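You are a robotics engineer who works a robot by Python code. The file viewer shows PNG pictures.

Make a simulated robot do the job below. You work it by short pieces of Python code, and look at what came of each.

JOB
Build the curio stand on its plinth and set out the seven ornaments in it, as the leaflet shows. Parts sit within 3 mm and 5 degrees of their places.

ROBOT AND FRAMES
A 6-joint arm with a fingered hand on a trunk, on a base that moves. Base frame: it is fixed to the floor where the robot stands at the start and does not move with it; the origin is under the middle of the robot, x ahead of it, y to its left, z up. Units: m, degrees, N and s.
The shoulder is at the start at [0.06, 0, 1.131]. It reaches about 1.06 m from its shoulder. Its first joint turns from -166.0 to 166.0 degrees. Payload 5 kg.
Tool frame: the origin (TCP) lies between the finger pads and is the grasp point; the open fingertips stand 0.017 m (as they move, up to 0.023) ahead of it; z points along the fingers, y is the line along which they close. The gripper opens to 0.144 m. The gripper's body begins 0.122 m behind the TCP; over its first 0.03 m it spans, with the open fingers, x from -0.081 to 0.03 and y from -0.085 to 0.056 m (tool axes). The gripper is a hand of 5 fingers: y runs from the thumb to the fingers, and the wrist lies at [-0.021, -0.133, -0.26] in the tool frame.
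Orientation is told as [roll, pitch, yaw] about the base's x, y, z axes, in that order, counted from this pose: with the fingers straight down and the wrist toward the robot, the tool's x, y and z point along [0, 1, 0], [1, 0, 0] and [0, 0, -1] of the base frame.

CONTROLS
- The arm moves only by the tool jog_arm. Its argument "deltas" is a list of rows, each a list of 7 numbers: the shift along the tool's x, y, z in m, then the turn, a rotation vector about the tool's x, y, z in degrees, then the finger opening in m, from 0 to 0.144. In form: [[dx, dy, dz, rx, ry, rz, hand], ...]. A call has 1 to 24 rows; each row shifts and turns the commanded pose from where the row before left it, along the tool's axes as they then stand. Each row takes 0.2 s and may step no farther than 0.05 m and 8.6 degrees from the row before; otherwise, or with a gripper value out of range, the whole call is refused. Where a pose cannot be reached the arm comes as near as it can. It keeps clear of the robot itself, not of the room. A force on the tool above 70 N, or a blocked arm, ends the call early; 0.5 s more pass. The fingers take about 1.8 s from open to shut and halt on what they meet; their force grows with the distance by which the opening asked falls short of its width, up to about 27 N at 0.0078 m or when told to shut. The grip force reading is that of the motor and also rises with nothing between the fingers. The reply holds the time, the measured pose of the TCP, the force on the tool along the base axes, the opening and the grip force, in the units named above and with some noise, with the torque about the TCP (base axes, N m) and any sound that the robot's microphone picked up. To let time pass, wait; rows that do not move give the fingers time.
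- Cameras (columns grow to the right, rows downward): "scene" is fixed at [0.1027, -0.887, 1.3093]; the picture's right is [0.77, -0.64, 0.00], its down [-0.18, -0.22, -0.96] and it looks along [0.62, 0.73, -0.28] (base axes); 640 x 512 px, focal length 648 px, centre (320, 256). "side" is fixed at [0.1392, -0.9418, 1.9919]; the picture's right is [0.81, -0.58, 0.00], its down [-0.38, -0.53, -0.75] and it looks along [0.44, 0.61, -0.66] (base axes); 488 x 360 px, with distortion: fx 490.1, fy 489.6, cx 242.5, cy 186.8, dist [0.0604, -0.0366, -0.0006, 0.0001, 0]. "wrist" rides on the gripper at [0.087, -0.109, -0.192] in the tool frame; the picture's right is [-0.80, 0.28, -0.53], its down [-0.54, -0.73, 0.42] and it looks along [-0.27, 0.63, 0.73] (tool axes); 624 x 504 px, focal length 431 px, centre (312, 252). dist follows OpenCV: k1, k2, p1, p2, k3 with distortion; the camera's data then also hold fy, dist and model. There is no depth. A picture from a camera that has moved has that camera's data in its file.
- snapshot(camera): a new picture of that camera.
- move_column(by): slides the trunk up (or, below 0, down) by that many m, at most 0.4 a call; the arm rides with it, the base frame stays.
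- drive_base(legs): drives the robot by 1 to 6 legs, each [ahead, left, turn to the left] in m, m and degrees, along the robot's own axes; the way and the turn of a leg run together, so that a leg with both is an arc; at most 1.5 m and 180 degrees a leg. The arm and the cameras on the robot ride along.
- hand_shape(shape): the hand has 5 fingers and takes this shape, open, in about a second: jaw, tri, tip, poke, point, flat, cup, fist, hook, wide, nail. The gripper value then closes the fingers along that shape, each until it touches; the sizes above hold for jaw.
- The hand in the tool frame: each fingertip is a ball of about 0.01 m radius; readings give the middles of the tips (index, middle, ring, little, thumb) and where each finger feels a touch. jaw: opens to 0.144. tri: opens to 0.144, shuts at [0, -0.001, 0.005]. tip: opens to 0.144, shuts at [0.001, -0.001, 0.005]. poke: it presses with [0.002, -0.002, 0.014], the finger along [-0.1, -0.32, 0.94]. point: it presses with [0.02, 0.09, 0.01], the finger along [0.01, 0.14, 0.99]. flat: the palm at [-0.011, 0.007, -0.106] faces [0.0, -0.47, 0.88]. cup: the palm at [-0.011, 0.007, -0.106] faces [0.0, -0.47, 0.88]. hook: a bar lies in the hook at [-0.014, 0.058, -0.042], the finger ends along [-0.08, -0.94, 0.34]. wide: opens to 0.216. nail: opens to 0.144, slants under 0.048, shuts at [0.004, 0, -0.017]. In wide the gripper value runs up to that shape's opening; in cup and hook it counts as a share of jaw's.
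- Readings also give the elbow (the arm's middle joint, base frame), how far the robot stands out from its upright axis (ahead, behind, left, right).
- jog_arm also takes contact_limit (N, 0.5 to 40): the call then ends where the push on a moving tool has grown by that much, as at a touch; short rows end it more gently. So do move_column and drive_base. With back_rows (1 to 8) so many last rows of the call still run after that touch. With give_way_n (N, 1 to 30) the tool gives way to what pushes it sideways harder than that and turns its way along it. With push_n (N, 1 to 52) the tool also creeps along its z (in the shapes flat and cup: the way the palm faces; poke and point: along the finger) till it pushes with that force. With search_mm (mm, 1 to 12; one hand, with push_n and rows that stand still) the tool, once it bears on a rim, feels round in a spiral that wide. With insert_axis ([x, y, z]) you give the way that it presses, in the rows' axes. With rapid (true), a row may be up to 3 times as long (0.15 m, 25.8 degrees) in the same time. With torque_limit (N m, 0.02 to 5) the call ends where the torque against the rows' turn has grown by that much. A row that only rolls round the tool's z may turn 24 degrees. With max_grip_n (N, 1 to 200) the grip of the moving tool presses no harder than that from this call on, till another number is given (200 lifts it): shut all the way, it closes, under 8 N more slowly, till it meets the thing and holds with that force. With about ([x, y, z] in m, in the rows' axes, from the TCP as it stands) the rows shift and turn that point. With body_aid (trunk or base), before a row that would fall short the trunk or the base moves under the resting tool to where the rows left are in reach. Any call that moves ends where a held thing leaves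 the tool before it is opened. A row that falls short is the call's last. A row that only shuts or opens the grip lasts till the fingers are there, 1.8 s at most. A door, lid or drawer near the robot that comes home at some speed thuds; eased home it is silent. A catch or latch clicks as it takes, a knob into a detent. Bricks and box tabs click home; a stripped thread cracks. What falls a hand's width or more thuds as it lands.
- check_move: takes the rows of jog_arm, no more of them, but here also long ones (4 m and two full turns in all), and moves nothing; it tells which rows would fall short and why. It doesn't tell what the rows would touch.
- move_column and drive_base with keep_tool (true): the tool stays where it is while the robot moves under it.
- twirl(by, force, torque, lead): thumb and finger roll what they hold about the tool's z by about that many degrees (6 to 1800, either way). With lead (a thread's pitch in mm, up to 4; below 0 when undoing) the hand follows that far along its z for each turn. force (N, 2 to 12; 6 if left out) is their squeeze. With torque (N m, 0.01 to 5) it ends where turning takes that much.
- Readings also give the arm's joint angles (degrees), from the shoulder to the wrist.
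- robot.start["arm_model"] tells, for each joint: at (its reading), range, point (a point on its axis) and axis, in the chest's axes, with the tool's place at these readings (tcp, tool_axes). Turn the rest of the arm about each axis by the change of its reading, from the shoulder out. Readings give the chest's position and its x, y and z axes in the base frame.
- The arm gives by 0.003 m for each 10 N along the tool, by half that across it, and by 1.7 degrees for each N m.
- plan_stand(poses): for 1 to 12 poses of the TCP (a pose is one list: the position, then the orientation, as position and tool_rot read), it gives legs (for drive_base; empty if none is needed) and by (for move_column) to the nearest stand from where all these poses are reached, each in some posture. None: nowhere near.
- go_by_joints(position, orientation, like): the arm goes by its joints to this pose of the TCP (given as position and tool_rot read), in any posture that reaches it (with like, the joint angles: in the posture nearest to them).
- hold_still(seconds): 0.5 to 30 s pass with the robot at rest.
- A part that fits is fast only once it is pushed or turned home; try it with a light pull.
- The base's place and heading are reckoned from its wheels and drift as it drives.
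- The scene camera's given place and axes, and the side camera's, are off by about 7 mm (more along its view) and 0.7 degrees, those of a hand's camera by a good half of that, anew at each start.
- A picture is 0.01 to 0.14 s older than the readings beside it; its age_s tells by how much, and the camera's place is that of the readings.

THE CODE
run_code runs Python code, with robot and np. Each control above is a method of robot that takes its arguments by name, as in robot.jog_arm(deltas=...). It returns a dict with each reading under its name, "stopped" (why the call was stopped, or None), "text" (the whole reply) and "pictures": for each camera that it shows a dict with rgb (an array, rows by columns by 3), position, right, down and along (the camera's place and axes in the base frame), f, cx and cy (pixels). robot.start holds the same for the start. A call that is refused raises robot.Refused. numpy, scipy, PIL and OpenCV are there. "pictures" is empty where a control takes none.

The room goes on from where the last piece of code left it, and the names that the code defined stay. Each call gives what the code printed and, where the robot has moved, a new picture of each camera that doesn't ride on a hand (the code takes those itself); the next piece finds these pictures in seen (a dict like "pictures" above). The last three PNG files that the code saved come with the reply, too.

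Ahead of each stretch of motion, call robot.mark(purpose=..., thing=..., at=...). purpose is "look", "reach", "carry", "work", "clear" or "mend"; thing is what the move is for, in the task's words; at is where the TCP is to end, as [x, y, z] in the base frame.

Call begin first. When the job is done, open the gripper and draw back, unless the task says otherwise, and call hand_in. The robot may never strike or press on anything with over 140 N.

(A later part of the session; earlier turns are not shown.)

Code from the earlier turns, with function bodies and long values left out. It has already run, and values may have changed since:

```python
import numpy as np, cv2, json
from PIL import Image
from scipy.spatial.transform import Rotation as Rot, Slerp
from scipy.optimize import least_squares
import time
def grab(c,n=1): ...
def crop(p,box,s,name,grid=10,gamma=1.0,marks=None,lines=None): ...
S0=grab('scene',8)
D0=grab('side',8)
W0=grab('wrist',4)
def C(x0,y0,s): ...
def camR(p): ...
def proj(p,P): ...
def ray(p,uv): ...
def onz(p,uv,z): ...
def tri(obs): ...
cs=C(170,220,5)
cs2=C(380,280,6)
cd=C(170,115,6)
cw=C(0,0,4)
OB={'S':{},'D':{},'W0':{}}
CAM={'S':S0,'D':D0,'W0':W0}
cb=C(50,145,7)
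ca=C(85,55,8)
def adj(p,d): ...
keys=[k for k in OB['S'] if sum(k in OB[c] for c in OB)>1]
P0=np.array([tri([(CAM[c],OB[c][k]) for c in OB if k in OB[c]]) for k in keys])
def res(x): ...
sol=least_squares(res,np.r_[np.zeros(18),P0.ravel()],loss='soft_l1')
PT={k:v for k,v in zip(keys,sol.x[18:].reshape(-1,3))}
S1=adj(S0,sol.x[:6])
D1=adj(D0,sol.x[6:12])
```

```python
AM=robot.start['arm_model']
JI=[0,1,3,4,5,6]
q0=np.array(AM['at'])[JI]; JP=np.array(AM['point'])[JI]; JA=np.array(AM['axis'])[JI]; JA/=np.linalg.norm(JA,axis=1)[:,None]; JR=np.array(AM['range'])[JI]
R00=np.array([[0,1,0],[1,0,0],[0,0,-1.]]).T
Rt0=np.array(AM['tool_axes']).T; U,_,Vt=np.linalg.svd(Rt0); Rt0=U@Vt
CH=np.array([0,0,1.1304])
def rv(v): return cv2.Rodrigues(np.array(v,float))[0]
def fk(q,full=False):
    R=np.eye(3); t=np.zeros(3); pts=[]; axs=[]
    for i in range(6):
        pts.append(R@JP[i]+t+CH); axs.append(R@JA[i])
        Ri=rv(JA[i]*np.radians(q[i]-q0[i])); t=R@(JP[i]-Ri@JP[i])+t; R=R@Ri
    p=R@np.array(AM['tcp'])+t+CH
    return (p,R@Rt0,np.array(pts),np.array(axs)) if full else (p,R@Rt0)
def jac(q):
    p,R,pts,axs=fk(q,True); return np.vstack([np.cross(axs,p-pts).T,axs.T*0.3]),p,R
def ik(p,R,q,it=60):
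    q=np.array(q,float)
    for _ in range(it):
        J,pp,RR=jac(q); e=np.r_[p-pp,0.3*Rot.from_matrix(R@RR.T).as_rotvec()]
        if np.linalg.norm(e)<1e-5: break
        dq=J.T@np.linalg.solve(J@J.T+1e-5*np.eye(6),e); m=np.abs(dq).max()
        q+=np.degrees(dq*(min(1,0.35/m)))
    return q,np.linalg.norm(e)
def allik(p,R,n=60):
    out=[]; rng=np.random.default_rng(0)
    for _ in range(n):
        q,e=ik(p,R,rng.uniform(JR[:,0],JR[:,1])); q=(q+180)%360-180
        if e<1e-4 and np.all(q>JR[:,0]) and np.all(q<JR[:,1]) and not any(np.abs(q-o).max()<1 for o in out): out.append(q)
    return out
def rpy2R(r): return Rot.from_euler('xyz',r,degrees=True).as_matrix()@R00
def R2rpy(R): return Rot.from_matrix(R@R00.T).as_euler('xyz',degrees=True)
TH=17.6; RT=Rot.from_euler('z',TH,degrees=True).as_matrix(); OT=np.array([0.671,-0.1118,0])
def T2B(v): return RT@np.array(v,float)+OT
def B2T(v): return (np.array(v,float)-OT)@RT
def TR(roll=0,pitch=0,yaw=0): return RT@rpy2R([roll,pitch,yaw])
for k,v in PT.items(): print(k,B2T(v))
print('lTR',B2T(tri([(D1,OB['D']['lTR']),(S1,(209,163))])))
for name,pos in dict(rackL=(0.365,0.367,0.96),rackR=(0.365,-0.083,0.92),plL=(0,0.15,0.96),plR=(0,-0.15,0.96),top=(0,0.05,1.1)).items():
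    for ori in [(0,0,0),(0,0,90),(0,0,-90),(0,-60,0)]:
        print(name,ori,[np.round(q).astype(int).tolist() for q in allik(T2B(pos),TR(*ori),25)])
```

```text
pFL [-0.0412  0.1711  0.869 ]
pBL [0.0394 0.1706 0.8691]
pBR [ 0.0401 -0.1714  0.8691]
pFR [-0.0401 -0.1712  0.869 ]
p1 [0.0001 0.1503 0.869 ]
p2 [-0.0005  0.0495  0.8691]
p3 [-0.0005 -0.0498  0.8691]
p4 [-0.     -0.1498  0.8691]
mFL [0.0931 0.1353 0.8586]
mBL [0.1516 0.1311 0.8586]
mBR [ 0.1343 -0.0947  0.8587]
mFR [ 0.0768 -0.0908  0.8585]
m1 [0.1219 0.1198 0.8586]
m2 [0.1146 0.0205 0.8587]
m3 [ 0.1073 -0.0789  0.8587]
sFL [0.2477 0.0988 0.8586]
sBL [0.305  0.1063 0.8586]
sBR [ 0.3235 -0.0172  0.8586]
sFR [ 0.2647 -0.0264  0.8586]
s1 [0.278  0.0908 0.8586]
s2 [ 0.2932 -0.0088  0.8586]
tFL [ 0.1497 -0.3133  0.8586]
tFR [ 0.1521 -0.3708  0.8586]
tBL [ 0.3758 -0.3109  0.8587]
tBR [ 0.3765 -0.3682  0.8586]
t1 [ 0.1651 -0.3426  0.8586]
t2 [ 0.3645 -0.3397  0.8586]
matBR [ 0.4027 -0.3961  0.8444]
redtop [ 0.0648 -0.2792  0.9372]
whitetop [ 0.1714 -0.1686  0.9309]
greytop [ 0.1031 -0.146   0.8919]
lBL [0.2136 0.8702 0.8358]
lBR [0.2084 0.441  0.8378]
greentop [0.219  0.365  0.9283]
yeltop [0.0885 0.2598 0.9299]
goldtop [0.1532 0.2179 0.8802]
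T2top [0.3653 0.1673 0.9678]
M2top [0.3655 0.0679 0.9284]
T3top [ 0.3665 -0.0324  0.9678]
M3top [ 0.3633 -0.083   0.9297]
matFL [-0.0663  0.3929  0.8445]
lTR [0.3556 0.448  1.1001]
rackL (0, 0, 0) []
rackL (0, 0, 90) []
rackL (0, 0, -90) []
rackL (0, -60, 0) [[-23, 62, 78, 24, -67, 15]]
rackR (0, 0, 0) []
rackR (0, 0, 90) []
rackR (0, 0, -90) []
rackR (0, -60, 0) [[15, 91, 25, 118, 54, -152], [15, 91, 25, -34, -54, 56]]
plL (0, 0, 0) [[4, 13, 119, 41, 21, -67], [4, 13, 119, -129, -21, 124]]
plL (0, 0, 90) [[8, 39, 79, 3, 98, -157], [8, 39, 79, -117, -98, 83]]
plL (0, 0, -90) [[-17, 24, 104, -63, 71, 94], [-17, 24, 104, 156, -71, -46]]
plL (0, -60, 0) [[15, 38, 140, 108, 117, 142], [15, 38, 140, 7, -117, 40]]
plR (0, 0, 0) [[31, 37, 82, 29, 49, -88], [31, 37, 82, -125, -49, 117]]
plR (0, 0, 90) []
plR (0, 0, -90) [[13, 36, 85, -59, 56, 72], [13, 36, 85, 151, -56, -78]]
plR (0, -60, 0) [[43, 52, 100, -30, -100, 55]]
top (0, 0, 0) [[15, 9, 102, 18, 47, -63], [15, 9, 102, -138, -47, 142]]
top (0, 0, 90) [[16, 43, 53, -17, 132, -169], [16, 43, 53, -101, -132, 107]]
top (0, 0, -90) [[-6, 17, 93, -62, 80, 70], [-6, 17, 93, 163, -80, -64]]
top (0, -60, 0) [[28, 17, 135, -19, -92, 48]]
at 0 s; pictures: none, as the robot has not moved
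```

```python
for uv in [(66,328),(68,335),(25,252),(30,254)]:
    print(uv,[onz(D1,uv,z) for z in (0.2,0.3,0.4)])
poses=[((0.365,0.367,0.955),(0,0,0)),((0.365,0.367,1.03),(0,0,0)),((0.365,-0.083,0.92),(0,0,0)),((0.365,0.017,0.87),(0,0,0)),((0,0.15,0.93),(0,0,0)),((0,0.05,0.93),(0,0,0)),((0,-0.05,0.97),(0,0,0)),((0,-0.15,0.97),(0,0,0)),((0,0.15,1.1),(0,0,0)),((0,-0.05,1.1),(0,0,0)),((0.115,0.02,0.86),(0,0,0)),((0.265,-0.341,0.86),(0,0,-90))]
qs=np.array([62.8,-5.9,113.2,18.7,70.5,-98.2])
def setshoulder(a,b,z):
    global CH
    s=T2B((a,b,z)); CH=s-np.array([0.06,0,0])
for a in (-0.5,-0.46,-0.42):
  for b in (0.0,0.1,0.2):
    for z in (0.9,1.0,1.13):
        setshoulder(a,b,z); out=[]
        for p,o in poses:
            s=[q for q in allik(T2B(p),TR(*o),6) if q[4]>0]
            out.append('%d/%d/%d'%(s[0][2],s[0][3],s[0][4]) if s else 'X')
        print(a,b,z,' '.join(out))
CH=np.array([0,0,1.1304])
print(robot.plan_stand(poses=[list(T2B(p))+list(R2rpy(TR(*o))) for p,o in poses])['text'])
```

```text
(66, 328) [array([0.2078, 0.4578, 0.2   ]), array([0.2039, 0.3799, 0.3   ]), array([0.1999, 0.302 , 0.4   ])]
(68, 335) [array([0.2027, 0.4207, 0.2   ]), array([0.199 , 0.3449, 0.3   ]), array([0.1954, 0.2691, 0.4   ])]
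(25, 252) [array([0.1993, 0.9842, 0.2   ]), array([0.1959, 0.8769, 0.3   ]), array([0.1924, 0.7697, 0.4   ])]
(30, 254) [array([0.2146, 0.9572, 0.2   ]), array([0.2103, 0.8515, 0.3   ]), array([0.206 , 0.7457, 0.4   ])]
-0.5 0.0 0.9 X X X 17/152/93 113/-30/48 116/-15/45 111/-4/52 106/4/56 88/-33/75 90/-13/74 104/-8/34 X
-0.5 0.0 1.0 X X 27/-11/63 40/-13/51 123/-33/32 126/-13/27 122/3/35 117/15/41 104/-30/59 107/-6/57 111/-4/19 X
-0.5 0.0 1.13 X X 42/-3/43 47/-8/36 130/-68/14 134/-40/4 131/29/14 126/43/22 120/-31/38 122/3/35 114/30/0 X
-0.5 0.1 0.9 X X X X 116/-15/45 116/-1/46 106/4/56 97/9/62 91/-23/73 86/-5/77 102/4/36 X
-0.5 0.1 1.0 X X X 36/-7/54 126/-13/27 126/8/29 117/15/41 108/20/48 107/-18/56 102/2/61 109/16/22 X
-0.5 0.1 1.13 X X 26/-1/53 43/-1/38 134/-40/4 133/57/8 126/43/22 117/42/32 123/-14/34 117/15/41 112/74/8 X
-0.5 0.2 0.9 X X X X 116/-1/46 111/8/50 97/9/62 84/10/69 90/-13/74 76/-1/83 96/12/41 X
-0.5 0.2 1.0 X X X X 126/8/29 120/21/35 108/20/48 96/20/55 107/-6/57 93/7/66 103/26/28 X
-0.5 0.2 1.13 36/-23/50 24/-25/63 X 28/1/48 133/57/8 127/59/19 117/42/32 104/37/41 122/3/35 108/20/48 106/62/16 X
-0.46 0.0 0.9 X X 34/-13/69 48/-14/57 119/-31/49 122/-16/46 116/-3/53 111/6/58 94/-35/77 96/-12/75 112/-8/33 19/-68/104
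-0.46 0.0 1.0 X X 51/-6/51 59/-10/42 129/-35/33 133/-14/28 128/4/37 123/17/42 110/-32/60 112/-6/58 118/-3/17 40/-62/86
-0.46 0.0 1.13 X X 59/1/34 63/-6/27 137/-74/15 140/-54/4 138/33/14 132/46/23 125/-33/39 128/4/37 X 46/-61/73
-0.46 0.1 0.9 X X X 44/-9/59 122/-16/46 121/0/47 111/6/58 103/11/63 97/-24/74 91/-4/78 110/6/35 X
-0.46 0.1 1.0 22/-33/72 X 40/-2/58 56/-3/44 133/-14/28 132/9/30 123/17/42 114/21/49 113/-19/58 107/3/62 116/21/20 X
-0.46 0.1 1.13 43/-30/49 35/-31/59 51/6/41 60/4/29 140/-54/4 139/66/9 132/46/23 122/44/33 129/-14/35 123/17/42 119/96/9 X
-0.46 0.2 0.9 X X X 31/-7/68 121/0/47 116/9/51 103/11/63 90/12/70 96/-12/75 82/0/84 104/14/41 X
-0.46 0.2 1.0 43/-25/59 23/139/105 X 46/0/50 132/9/30 126/23/36 114/21/49 101/21/56 112/-6/58 99/8/68 110/30/27 X
-0.46 0.2 1.13 55/-22/40 50/-23/50 30/5/54 51/9/36 139/66/9 134/63/20 122/44/33 109/38/42 128/4/37 114/21/49 113/73/17 X
-0.42 0.0 0.9 X X 53/-9/60 63/-12/50 124/-34/51 127/-17/48 121/-3/56 116/7/60 99/-37/78 101/-12/77 118/-7/32 48/-63/90
-0.42 0.0 1.0 X X 65/-2/44 72/-8/36 135/-37/35 138/-15/30 133/5/39 128/18/44 115/-34/63 117/-5/61 126/-3/15 58/-60/77
-0.42 0.0 1.13 41/-37/53 33/-37/64 72/5/28 75/-4/21 143/-77/17 X 144/36/15 138/48/25 131/-35/42 133/5/39 X 61/-61/66
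-0.42 0.1 0.9 22/-36/81 X 43/-5/66 60/-5/52 127/-17/48 126/0/49 116/7/60 107/11/65 102/-25/76 96/-3/80 116/8/35 23/-62/96
-0.42 0.1 1.0 48/-31/59 33/-34/73 58/2/50 69/0/38 138/-15/30 137/10/31 128/18/44 119/22/51 118/-20/60 112/4/65 123/25/19 41/-58/79
-0.42 0.1 1.13 59/-31/41 54/-31/51 65/12/34 73/10/23 X 146/70/10 138/48/25 128/45/35 134/-15/37 128/18/44 126/112/10 47/-58/67
-0.42 0.2 0.9 43/-27/69 X X 52/-1/57 126/0/49 121/10/54 107/11/65 95/12/72 101/-12/77 87/0/85 110/17/41 X
-0.42 0.2 1.0 59/-24/51 48/-26/64 41/2/60 62/5/43 137/10/31 132/24/38 119/22/51 106/22/58 117/-5/61 103/9/70 117/35/27 X
-0.42 0.2 1.13 69/-24/34 65/-23/43 52/12/44 66/16/29 146/70/10 139/65/22 128/45/35 114/40/43 133/5/39 119/22/51 120/82/18 X
legs: [[0.225, -0.15, 0.0]]
by: -0.1
at 0 s; pictures: scene, side
```

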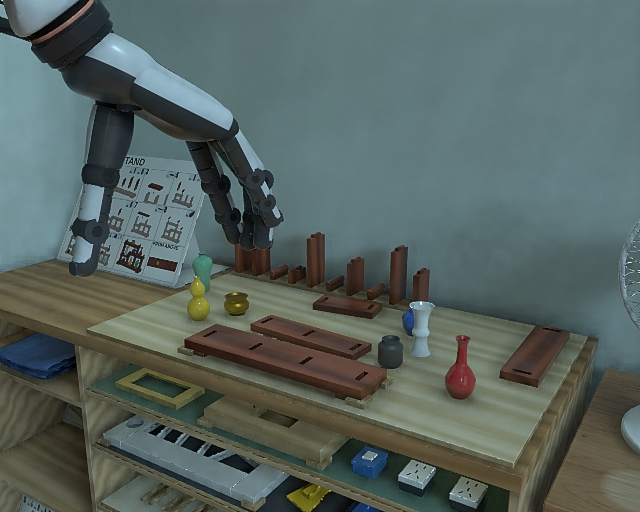

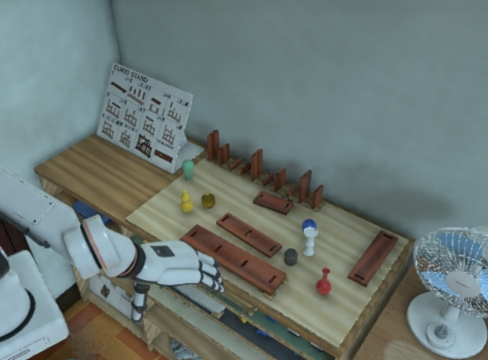

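```python
LOG=[]
def st(r,show=True):
    global LAST,CH
    LAST=r; LOG.append({k:v for k,v in r.items() if k!='pictures'})
    if show:
        p=np.array(r['position']); R=rpy2R(r['tool_rot'])
        print('t=%.1f'%r['clock'],'T',B2T(p),'rpyT',np.round(R2rpy(RT.T@R),1),'F',r['contact_force'],'open',r['opening'],'gf',r['gripper_force'],'q',r['joint angles'],'stop',r['stopped'])
        extra=[l for l in r['text'].split('\n') if not any(l.startswith(k) for k in ['clock','position','tool_rot','contact_force','torque:','opening','gripper_force','shape','fingertips','joint angles','elbow','trunk travel','robot x','stands out','chest'])]
        if extra: print('   ',extra)
    return r
robot.mark(purpose='reach',thing='uprights in the rack',at=list(T2B((-0.09,-0.22,1.0))))
r=st(robot.drive_base(legs=[[0.164,-0.166,17.6]]))
print(r['text'])
W1=grab('wrist',3); W1['r']=r
r=st(robot.move_column(by=-0.14)); print(r['text'])
W2=grab('wrist',3); W2['r']=r
crop(W1,(0,0,624,504),2,'a.png',grid=50,gamma=0.8); crop(W2,(0,0,624,504),2,'b.png',grid=50,gamma=0.8)
```

```text
t=2.0 T [-0.078  -0.2149  1.1418] rpyT [0.1 0.1 1. ] F [0.3, 0.2, 0.4] open 0.1436 gf 0.0 q [62.8, -5.9, 0.0, 113.2, 18.7, 70.6, -98.1] stop None
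clock: 2.0
position: [0.6616, -0.3402, 1.1418]
tool_rot: [0.1, 0.1, 18.6]
contact_force: [0.3, 0.2, 0.4]
torque: [0.01, -0.01, 0.0]
opening: 0.1436
gripper_force: 0.0
shape: jaw
fingertips: [[0.0093, 0.081, 0.005], [-0.0167, 0.0823, 0.0058], [-0.0395, 0.0829, 0.0002], [-0.0606, 0.0804, -0.0266], [-0.0003, -0.083, 0.0028]]
joint angles: [62.8, -5.9, 0.0, 113.2, 18.7, 70.6, -98.1]
elbow: [0.2507, -0.121, 1.4872]
trunk travel left (down, up): [-0.54, 0.05]
robot x, y, heading: [0.1913, -0.1422, 18.6]
stands out: [0.487, 0.319, 0.319, 0.429]
chest position: [0.1929, -0.1396, 1.1312]
chest axes: [[0.9479, 0.3185, -0.0002], [-0.3185, 0.9479, 0.0005], [0.0003, -0.0004, 1.0]]
t=4.3 T [-0.0782 -0.2147  1.0025] rpyT [0.1 0.1 1. ] F [0.6, 0.1, -0.5] open 0.1436 gf 0.1 q [62.8, -5.9, 0.0, 113.1, 18.7, 70.6, -98.1] stop None
clock: 4.3
position: [0.6614, -0.3401, 1.0025]
tool_rot: [0.1, 0.1, 18.6]
contact_force: [0.6, 0.1, -0.5]
torque: [-0.01, -0.03, -0.01]
opening: 0.1436
gripper_force: 0.1
shape: jaw
fingertips: [[0.0093, 0.081, 0.005], [-0.0167, 0.0823, 0.0058], [-0.0395, 0.0829, 0.0002], [-0.0606, 0.0804, -0.0266], [-0.0003, -0.083, 0.0028]]
joint angles: [62.8, -5.9, 0.0, 113.1, 18.7, 70.6, -98.1]
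elbow: [0.2518, -0.122, 1.3457]
trunk travel left (down, up): [-0.4, 0.19]
robot x, y, heading: [0.1914, -0.1423, 18.6]
stands out: [0.487, 0.319, 0.319, 0.429]
chest position: [0.1928, -0.1388, 0.9909]
chest axes: [[0.948, 0.3182, -0.0002], [-0.3182, 0.948, 0.0004], [0.0003, -0.0004, 1.0]]
at 4 s; pictures: scene, side, a.png, b.png
```

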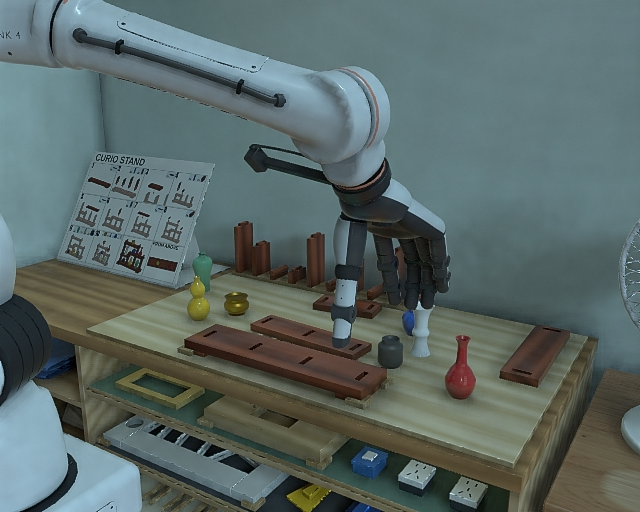

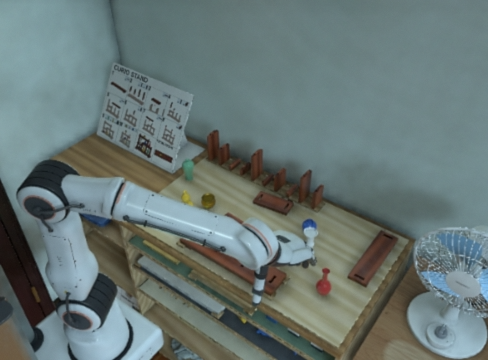

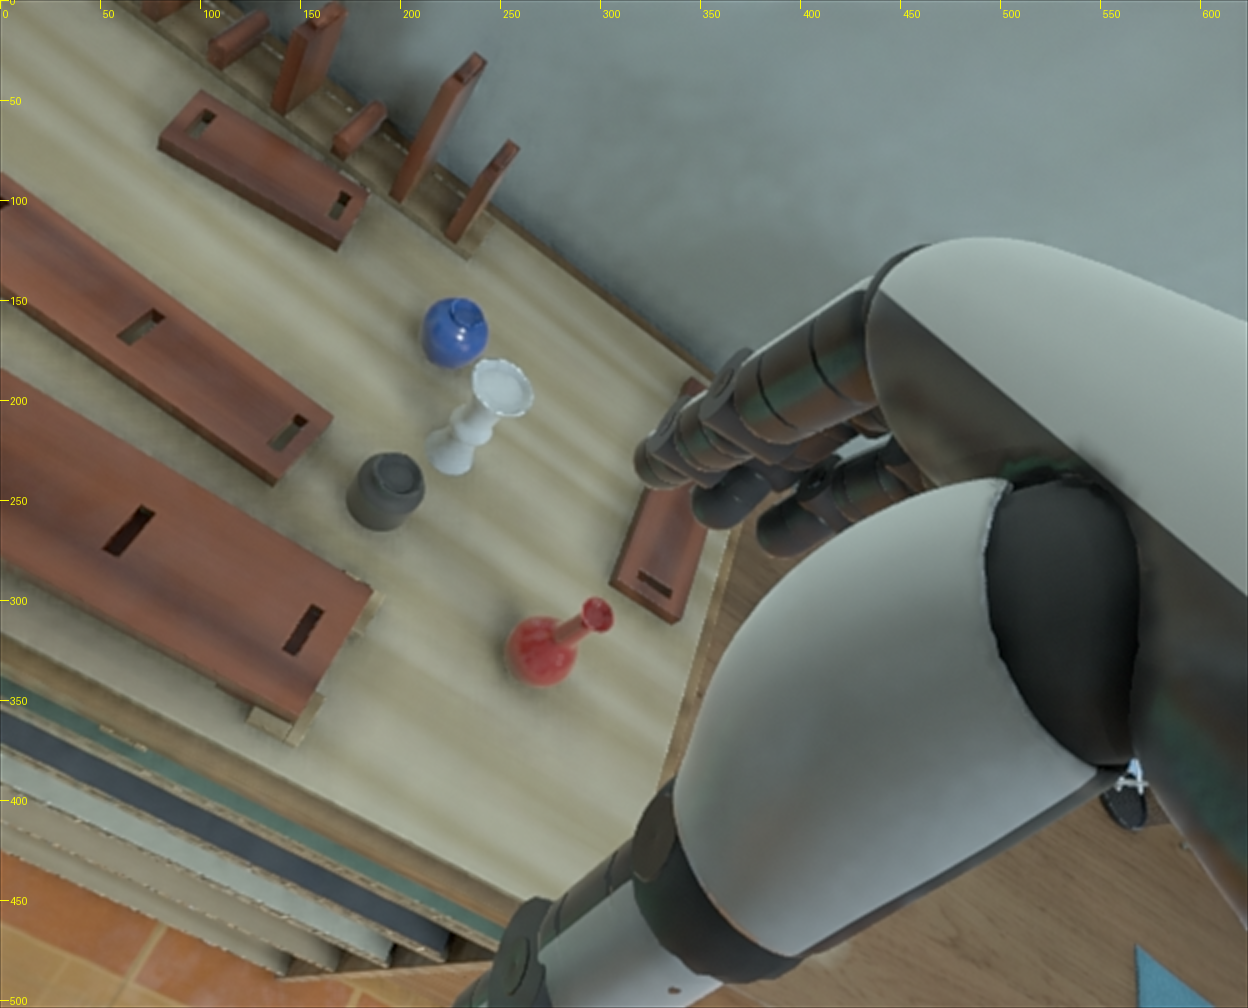

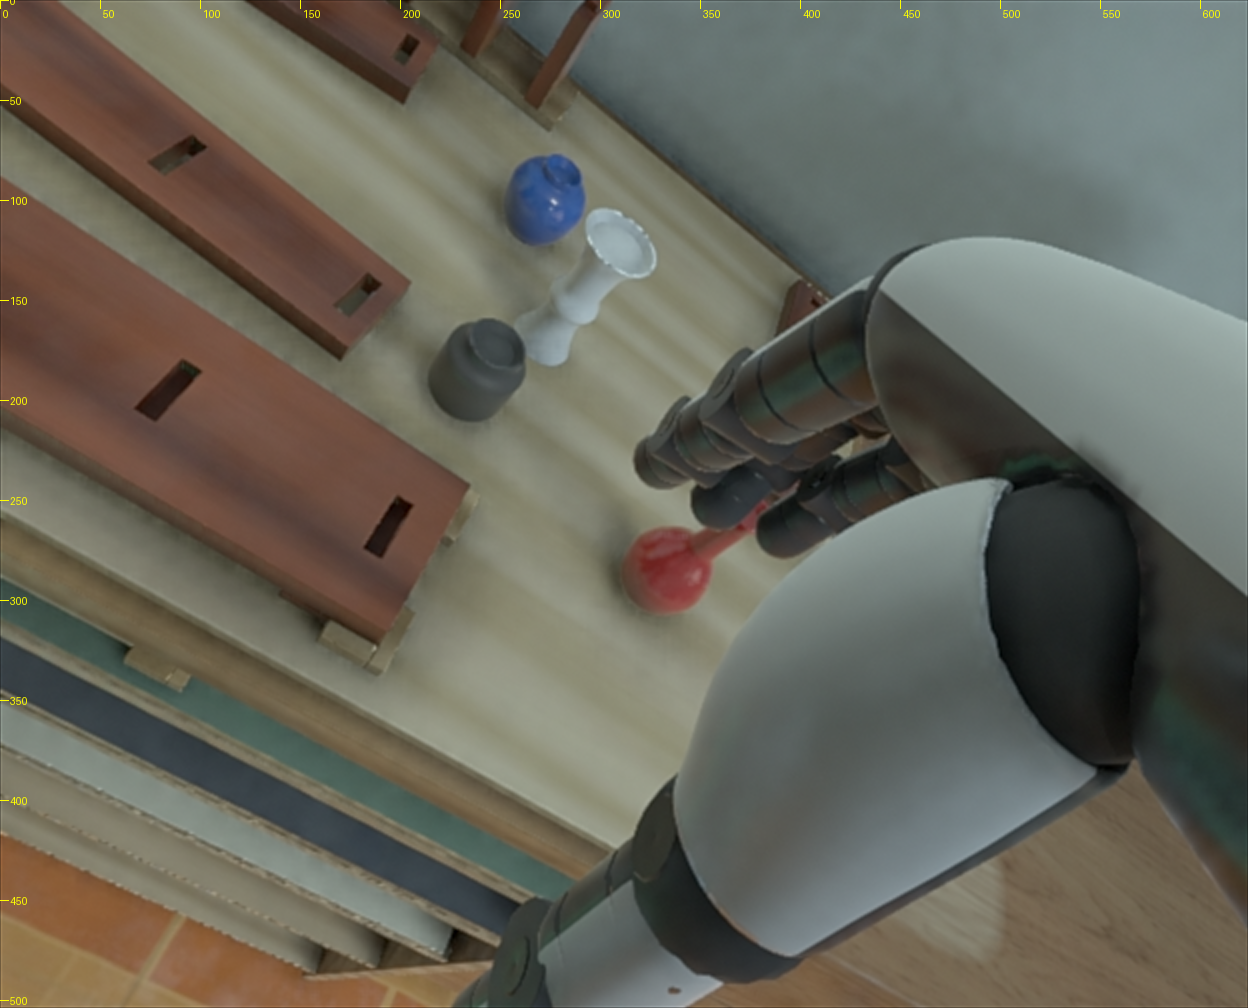

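```python
SJ=grab('scene',4)
r=st(robot.hand_shape(shape='tip')); print(r['fingertips'])
S2=grab('scene',8); D2=grab('side',4); W3=grab('wrist',3)
for i in range(4):
    p=robot.snapshot(camera='wrist')['pictures']['wrist']; print(p['position'],p['right'],p['along'])
print(r['position'],r['tool_rot'])
# rectified leaflet
src=np.float32([(96.5,152),(215,163.5),(175,288),(56.5,259.5)]); dst=np.float32([(0,0),(1290,0),(1290,900),(0,900)])
H=cv2.getPerspectiveTransform(src,dst); out=cv2.warpPerspective(S2['img'].astype(np.float32),H,(1290,900),flags=cv2.INTER_CUBIC)
Image.fromarray(np.clip(out*1.5,0,255).astype(np.uint8)).save('a.png')
crop(S2,(230,60,490,370),4,'b.png',grid=20,gamma=0.7); crop(W3,(0,0,624,504),2,'c.png',grid=50,gamma=0.8)
```

```text
t=5.2 T [-0.0783 -0.2148  1.0025] rpyT [0.  0.  0.9] F [0.1, -0.3, 0.4] open 0.1399 gf 0.1 q [62.8, -6.0, 0.0, 113.2, 18.7, 70.5, -98.1] stop None
[[-0.0005, 0.0756, 0.0051], [-0.0127, -0.004, -0.0604], [-0.0362, -0.0107, -0.0729], [-0.0519, -0.0123, -0.0796], [-0.0003, -0.083, 0.0028]]
[ 0.5297 -0.2933  1.1949] [ 0.522  -0.6653  0.5338] [ 0.6783 -0.0556 -0.7327]
[ 0.5297 -0.2933  1.1949] [ 0.522  -0.6653  0.5338] [ 0.6783 -0.0556 -0.7327]
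[ 0.5297 -0.2933  1.1949] [ 0.522  -0.6653  0.5338] [ 0.6783 -0.0556 -0.7327]
[ 0.5297 -0.2933  1.1949] [ 0.522  -0.6653  0.5338] [ 0.6783 -0.0556 -0.7327]
[0.6613, -0.3402, 1.0025] [0.0, 0.0, 18.5]
at 5 s; pictures: scene, side, a.png, b.png, c.png
```

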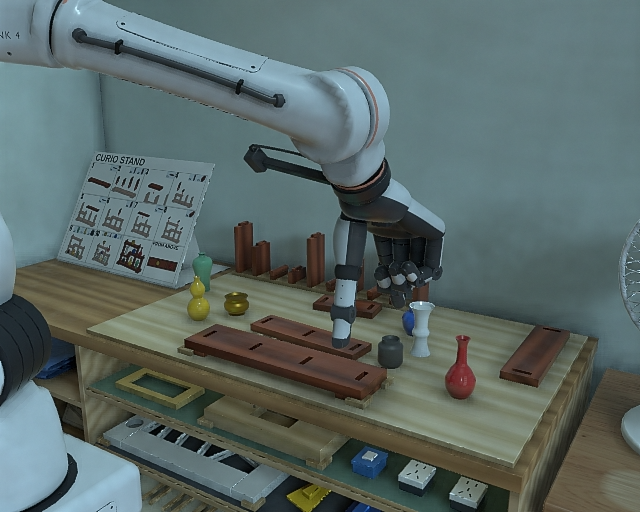

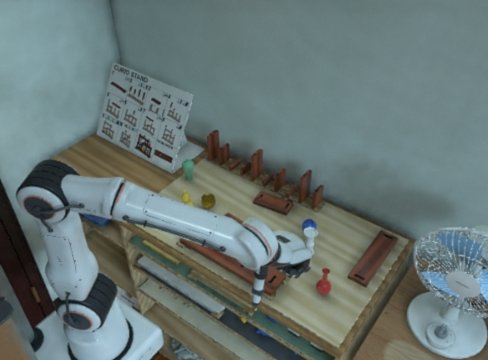

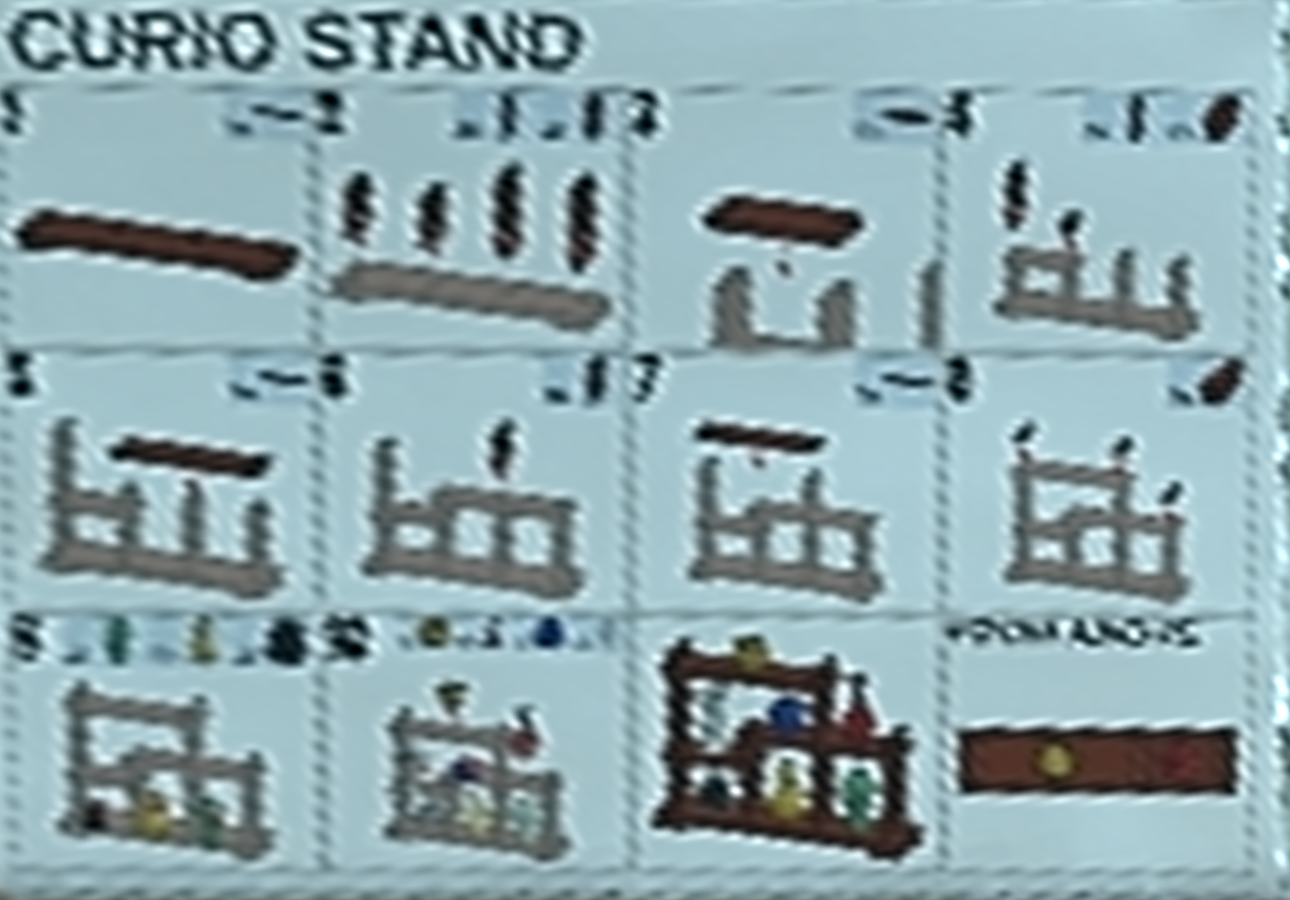

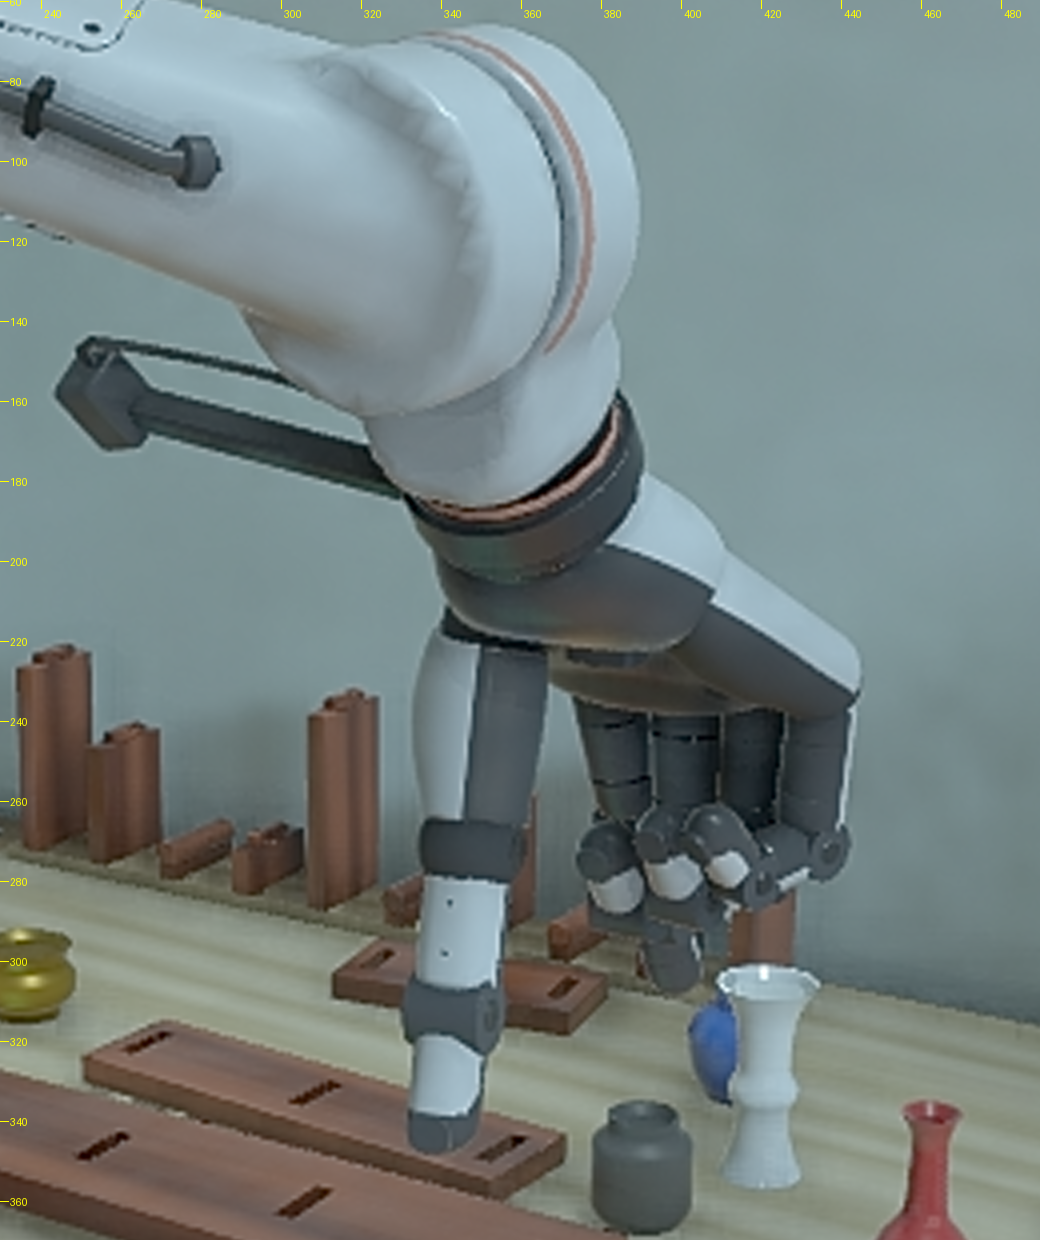

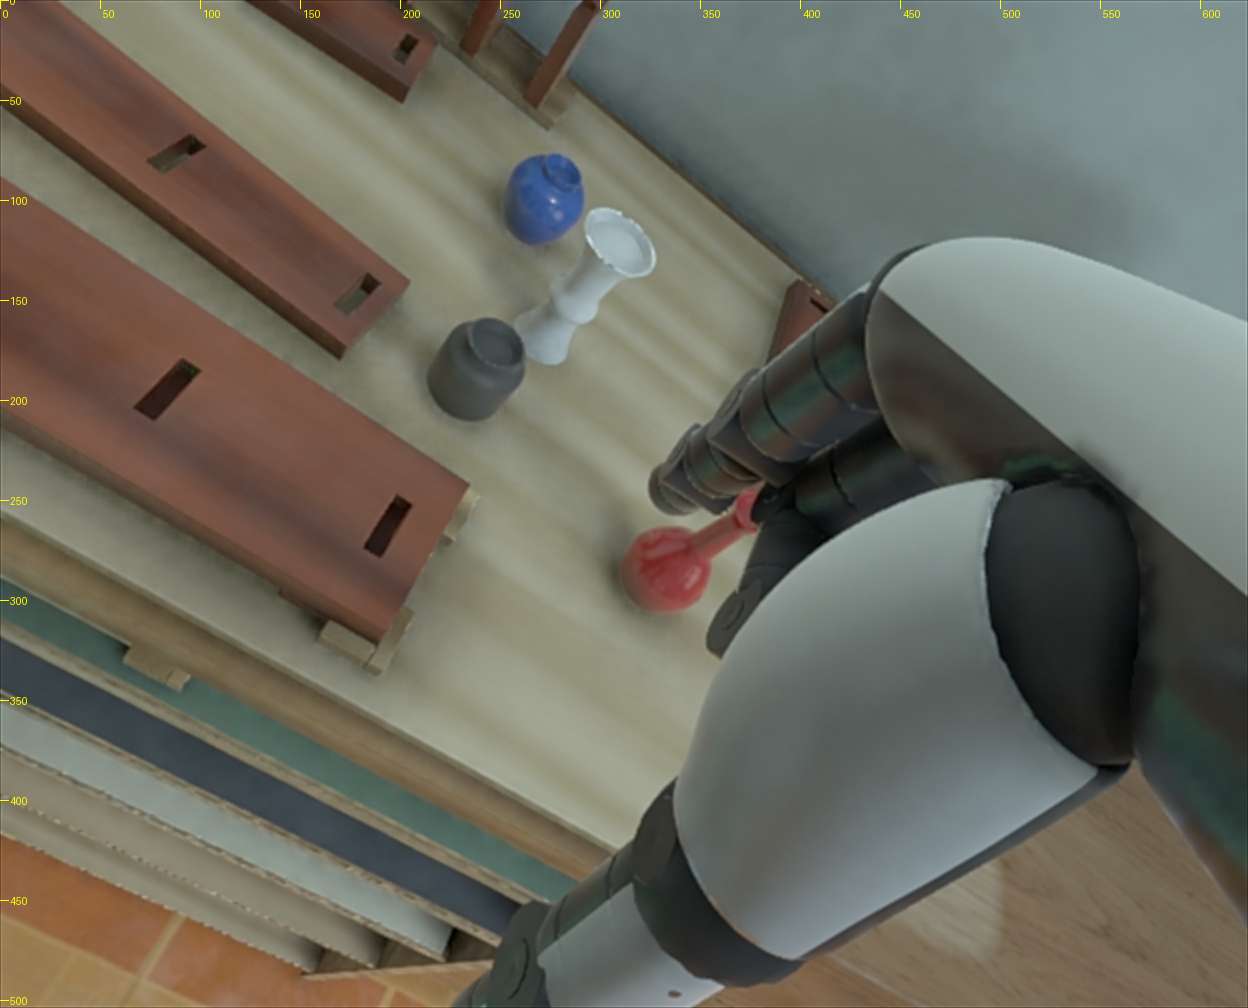

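```python
CHR=np.eye(3)
def sync_chest(r=None):
    global CH,CHR
    r=r or LAST; CH=np.array(r['chest position']); A=np.array(r['chest axes']).T; U,_,Vt=np.linalg.svd(A); CHR=U@Vt
def fk(q,full=False):
    R=CHR.copy(); t=CH.copy(); pts=[]; axs=[]
    for i in range(6):
        pts.append(R@JP[i]+t); axs.append(R@JA[i])
        Ri=rv(JA[i]*np.radians(q[i]-q0[i])); t=R@(JP[i]-Ri@JP[i])+t; R=R@Ri
    p=R@np.array(AM['tcp'])+t
    return (p,R@Rt0,np.array(pts),np.array(axs)) if full else (p,R@Rt0)
sync_chest()
def curq(): return np.array(LAST['joint angles'])[JI]
def cur(): return np.array(LAST['position']),rpy2R(LAST['tool_rot'])
print(fk(curq())[0],cur()[0])
OPEN=0.14
def mkpath(wps,v=0.04,w=7.0,blend=0.04,start=None,ease=2.5,vend=None,op0=None):
    """wps: (pos_table, R_base, opening). returns list of (p,R,open), base frame"""
    p0,R0=start or cur()
    P=[p0]+[T2B(x[0]) for x in wps]; Rs=[R0]+[x[1] for x in wps]; O=[OPEN if op0 is None else op0]+[x[2] for x in wps]
    L=[max(np.linalg.norm(P[i+1]-P[i]),np.degrees(Rot.from_matrix(Rs[i+1]@Rs[i].T).magnitude())*v/w,1e-5) for i in range(len(wps))]
    S=np.r_[0,np.cumsum(L)]; sl=Slerp(S,Rot.from_matrix(Rs)); P=np.array(P)
    lin=lambda s:np.array([np.interp(s,S,P[:,k]) for k in range(3)])
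    def pos(s):
        for i in range(1,len(S)-1):
            b=min(blend,L[i-1]*0.5,L[i]*0.5)
            if abs(s-S[i])<b:
                u=(s-S[i]+b)/(2*b); return (1-u)**2*lin(S[i]-b)+2*u*(1-u)*P[i]+u*u*lin(S[i]+b)
        return lin(s)
    n=1
    while True:
        k=np.arange(n)+0.5; wt=np.minimum(1,np.minimum(k/ease+0.1,(n-k)/(vend or ease)+0.05))
        if wt.sum()*v>=S[-1]: break
        n+=1
    ss=np.minimum(np.cumsum(wt)/wt.sum()*S[-1],S[-1])
    return [(pos(s),sl(s).as_matrix(),float(np.interp(s,S,O))) for s in ss]
def rows_of(path,start=None):
    p,R=start or cur(); rows=[]
    for pp,RR,o in path:
        rows.append([float(x) for x in np.r_[R.T@(pp-p),Rot.from_matrix(R.T@RR).as_rotvec(degrees=True),o]]); p,R=pp,RR
    return rows
def ikpath(path,q=None):
    q=curq() if q is None else q; out=[]
    for p,R,o in path:
        q,e=ik(p,R,q); out.append(np.r_[q,e])
    return np.array(out)
def chk(path,verbose=False):
    Q=ikpath(path); mar=np.minimum(Q[:,:6]-JR[:,0],JR[:,1]-Q[:,:6]).min(0)
    dq=np.abs(np.diff(np.vstack([curq(),Q[:,:6]]),axis=0)).max(0)
    if verbose or mar.min()<1 or Q[:,6].max()>1e-3 or dq.max()>25: print('rows',len(path),'margin',mar.round(),'maxstep',dq.round(),'err',Q[:,6].max().round(4),'qend',Q[-1,:6].round())
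    return mar.min()>0 and Q[:,6].max()<1e-3
def go(wps,dry=False,kw={},start=None,**k):
    global OPEN
    path=mkpath(wps,start=start,**k); ok=chk(path,dry); rows=rows_of(path,start)
    if len(rows)<=24:
        c=robot.check_move(deltas=rows)
        if dry: print(c['text'])
    if dry: return path
    assert ok
    for i in range(0,len(rows),24):
        r=robot.jog_arm(deltas=rows[i:i+24],**kw); st(r); sync_chest()
        if r['stopped']: break
    OPEN=wps[-1][2]
    return r
VIEWS={}
def shot(name,n=3,show=None,g=0.8):
    p=grab('wrist',n); p['r']={k:v for k,v in LAST.items() if k!='pictures'}; VIEWS[name]=p
    if show: crop(p,(0,0,624,504),2,show,grid=50,gamma=g)
    return p
W1['r']=LOG[0]; W2['r']=LOG[1]; VIEWS['W1']=W1; VIEWS['W2']=W2
go([((0.0,0.1,1.04),TR(0,-8,0),0.11)],dry=True)
c=robot.check_move(deltas=rows_of([(T2B((0.0,0.1,1.04)),TR(0,-8,0),0.11),(T2B((0.09,0.54,1.05)),TR(0,-25,0),0.09)])); print(c)
robot.mark(purpose='look',thing='leaflet',at=list(T2B((0.09,0.54,1.05))))
go([((0.0,0.1,1.04),TR(0,-8,0),0.11)])
shot('W4',show='a.png')
```

```text
[ 0.6597 -0.34    1.0029] [ 0.6613 -0.3402  1.0025]
rows 11 margin [102.  49.  13. 143.  94.  75.] maxstep [ 8.  5.  4.  6.  4. 12.] err 0.0 qend [ 11. -35. 134.   0.  43. -28.]
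would fall short: row 6, 7, 8, 9, 10, 11 (row 6: the arm would meet the robot's body; short by 0.028 m and 1.0 degrees; the last pose is in reach with the trunk moved by 0.1 m; with body_aid the robot looks for a place from which the rows are in reach)
fingertips at the last pose, as now bent (base frame): [[0.712, 0.006, 1.045], [0.631, -0.033, 1.098], [0.63, -0.057, 1.109], [0.631, -0.074, 1.117], [0.561, -0.041, 1.025]]
{'stopped': None, 'text': "would fall short: row 1, 2 (row 1: the arm would meet the robot's body; short by 0.171 m and 4.0 degrees; another posture of the arm reaches the last pose; with body_aid the robot looks for a place from which the rows are in reach)\nfingertips at the last pose, as now bent (base frame): [[0.659, 0.451, 1.077], [0.568, 0.409, 1.102], [0.564, 0.383, 1.11], [0.563, 0.366, 1.116], [0.521, 0.407, 1.012]]", 'would fall short': "row 1, 2 (row 1: the arm would meet the robot's body; short by 0.171 m and 4.0 degrees; another posture of the arm reaches the last pose; with body_aid the robot looks for a place from which the rows are in reach)", 'fingertips at the last pose, as now bent (base frame)': [[0.659, 0.451, 1.077], [0.568, 0.409, 1.102], [0.564, 0.383, 1.11], [0.563, 0.366, 1.116], [0.521, 0.407, 1.012]], 'pictures': {}}
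t=6.9 T [-0.0425 -0.0651  1.0182] rpyT [-0.2 -3.9  0.6] F [-0.3, 0.6, -0.3] open 0.1262 gf 0.2 q [45.3, -24.6, 0.0, 128.3, 20.3, 59.6, -77.9] stop None
    ["out of reach, approached as far as the arm can: row 6 (row 6: the arm would meet the robot's body; short by 0.028 m and 1.0 degrees)", "joints allow a turn about the tool's z of: [0.0, -80.0]"]
at 7 s; pictures: scene, side, a.png
```

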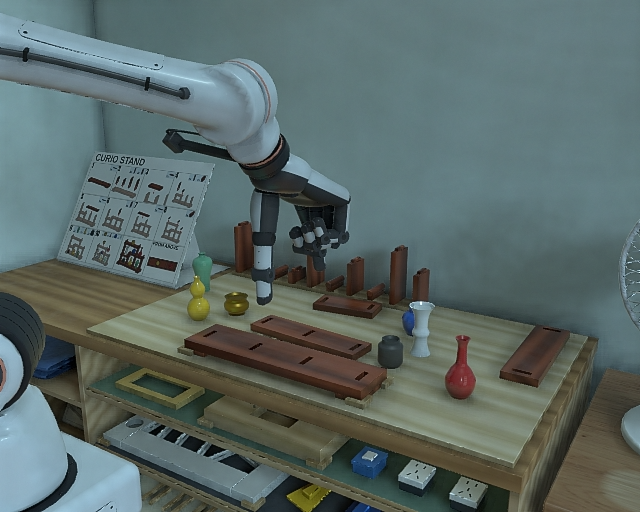

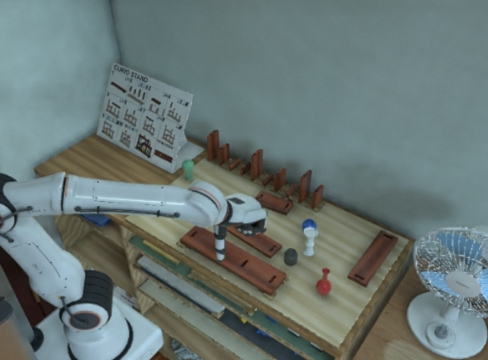

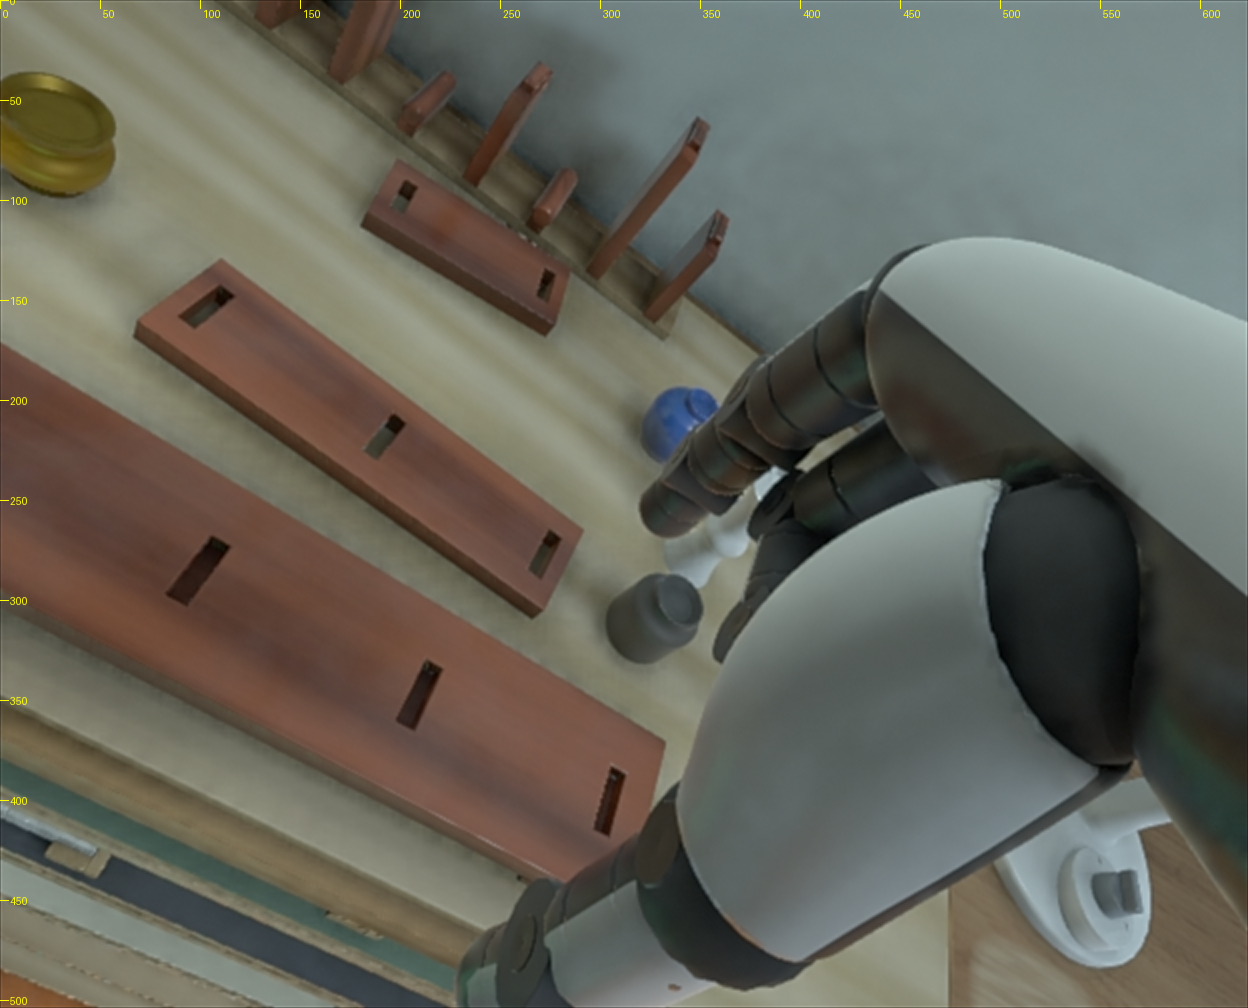

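```python
OPEN=0.126
def probe(wps):
    path=[(T2B(w[0]),w[1],0.1) for w in wps]
    c=robot.check_move(deltas=rows_of(path))
    Q=ikpath(mkpath([(w[0],w[1],0.1) for w in wps]))
    return c.get('would fall short'),Q[-1]
t0=time.time()
for pos,o in [((0.1,-0.06,1.02),(0,0,0)),((0,0.15,0.95),(0,0,0)),((0,0.05,0.95),(0,0,0)),((0,-0.05,0.95),(0,0,0)),((0,0.15,1.05),(0,0,0)),((0,0.15,1.15),(0,0,0)),((0,0.05,1.1),(0,0,0)),((0.05,0.15,0.95),(0,0,0)),((0.1,0.15,0.95),(0,0,0)),((0.1,0.15,1.05),(0,0,0)),((0.2,0.15,1.05),(0,0,0)),((0.115,0.02,0.87),(0,0,0)),((0,0.15,0.95),(0,10,0)),((0,0.15,0.95),(0,0,-30)),((0,0.15,0.95),(0,0,-90)),((0,0.15,0.95),(0,0,30)),((0.365,0.367,0.97),(0,0,0))]:
    s,q=probe([((0.2,-0.06,1.02),TR()),((0.2,pos[1],pos[2]),TR(*o)),(pos,TR(*o))])
    print(pos,o,q.round(),s)
print(time.time()-t0)
```

```text
(0.1, -0.06, 1.02) (0, 0, 0) [ 30.  -4. 108.  11.  52. -55.   0.] None
(0, 0.15, 0.95) (0, 0, 0) [ -1. -27. 138. -11.  37.  -6.   0.] None
(0, 0.05, 0.95) (0, 0, 0) [ 20. -24. 136.  10.  39. -42.   0.] None
(0, -0.05, 0.95) (0, 0, 0) [ 36. -16. 130.  22.  46. -68.   0.] None
(0, 0.15, 1.05) (0, 0, 0) [ -1. -30. 126. -16.  54. -12.   0.] None
(0, 0.15, 1.15) (0, 0, 0) [ -1. -28. 111. -21.  70. -18.   0.] None
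(0, 0.05, 1.1) (0, 0, 0) [ 20. -27. 117.  -4.  64. -41.   0.] None
(0.05, 0.15, 0.95) (0, 0, 0) [ -0. -18. 131. -10.  34.  -6.   0.] None
(0.1, 0.15, 0.95) (0, 0, 0) [ -0.  -9. 124. -10.  33.  -6.   0.] None
(0.1, 0.15, 1.05) (0, 0, 0) [ -0. -13. 113. -14.  50. -11.   0.] None
(0.2, 0.15, 1.05) (0, 0, 0) [  0.   3.  96. -14.  50. -12.   0.] None
(0.115, 0.02, 0.87) (0, 0, 0) [ 19.   2. 124.  25.  24. -50.   0.] None
(0, 0.15, 0.95) (0, 10, 0) [ -0. -19. 130. -14.  49. -11.   0.] None
(0, 0.15, 0.95) (0, 0, -30) [-15. -24. 136. -51.  54.  52.   0.] None
(0, 0.15, 0.95) (0, 0, -90) [-22.  -2. 117. -65. 100.  92.   0.] None
(0, 0.15, 0.95) (0, 0, 30) [ 12. -21. 134.  22.  50. -75.   0.] None
(0.365, 0.367, 0.97) (0, 0, 0) [-19.  41.  54. -31.  58.  10.   0.] None
2.7820048332214355
at 7 s; pictures: scene, side
```

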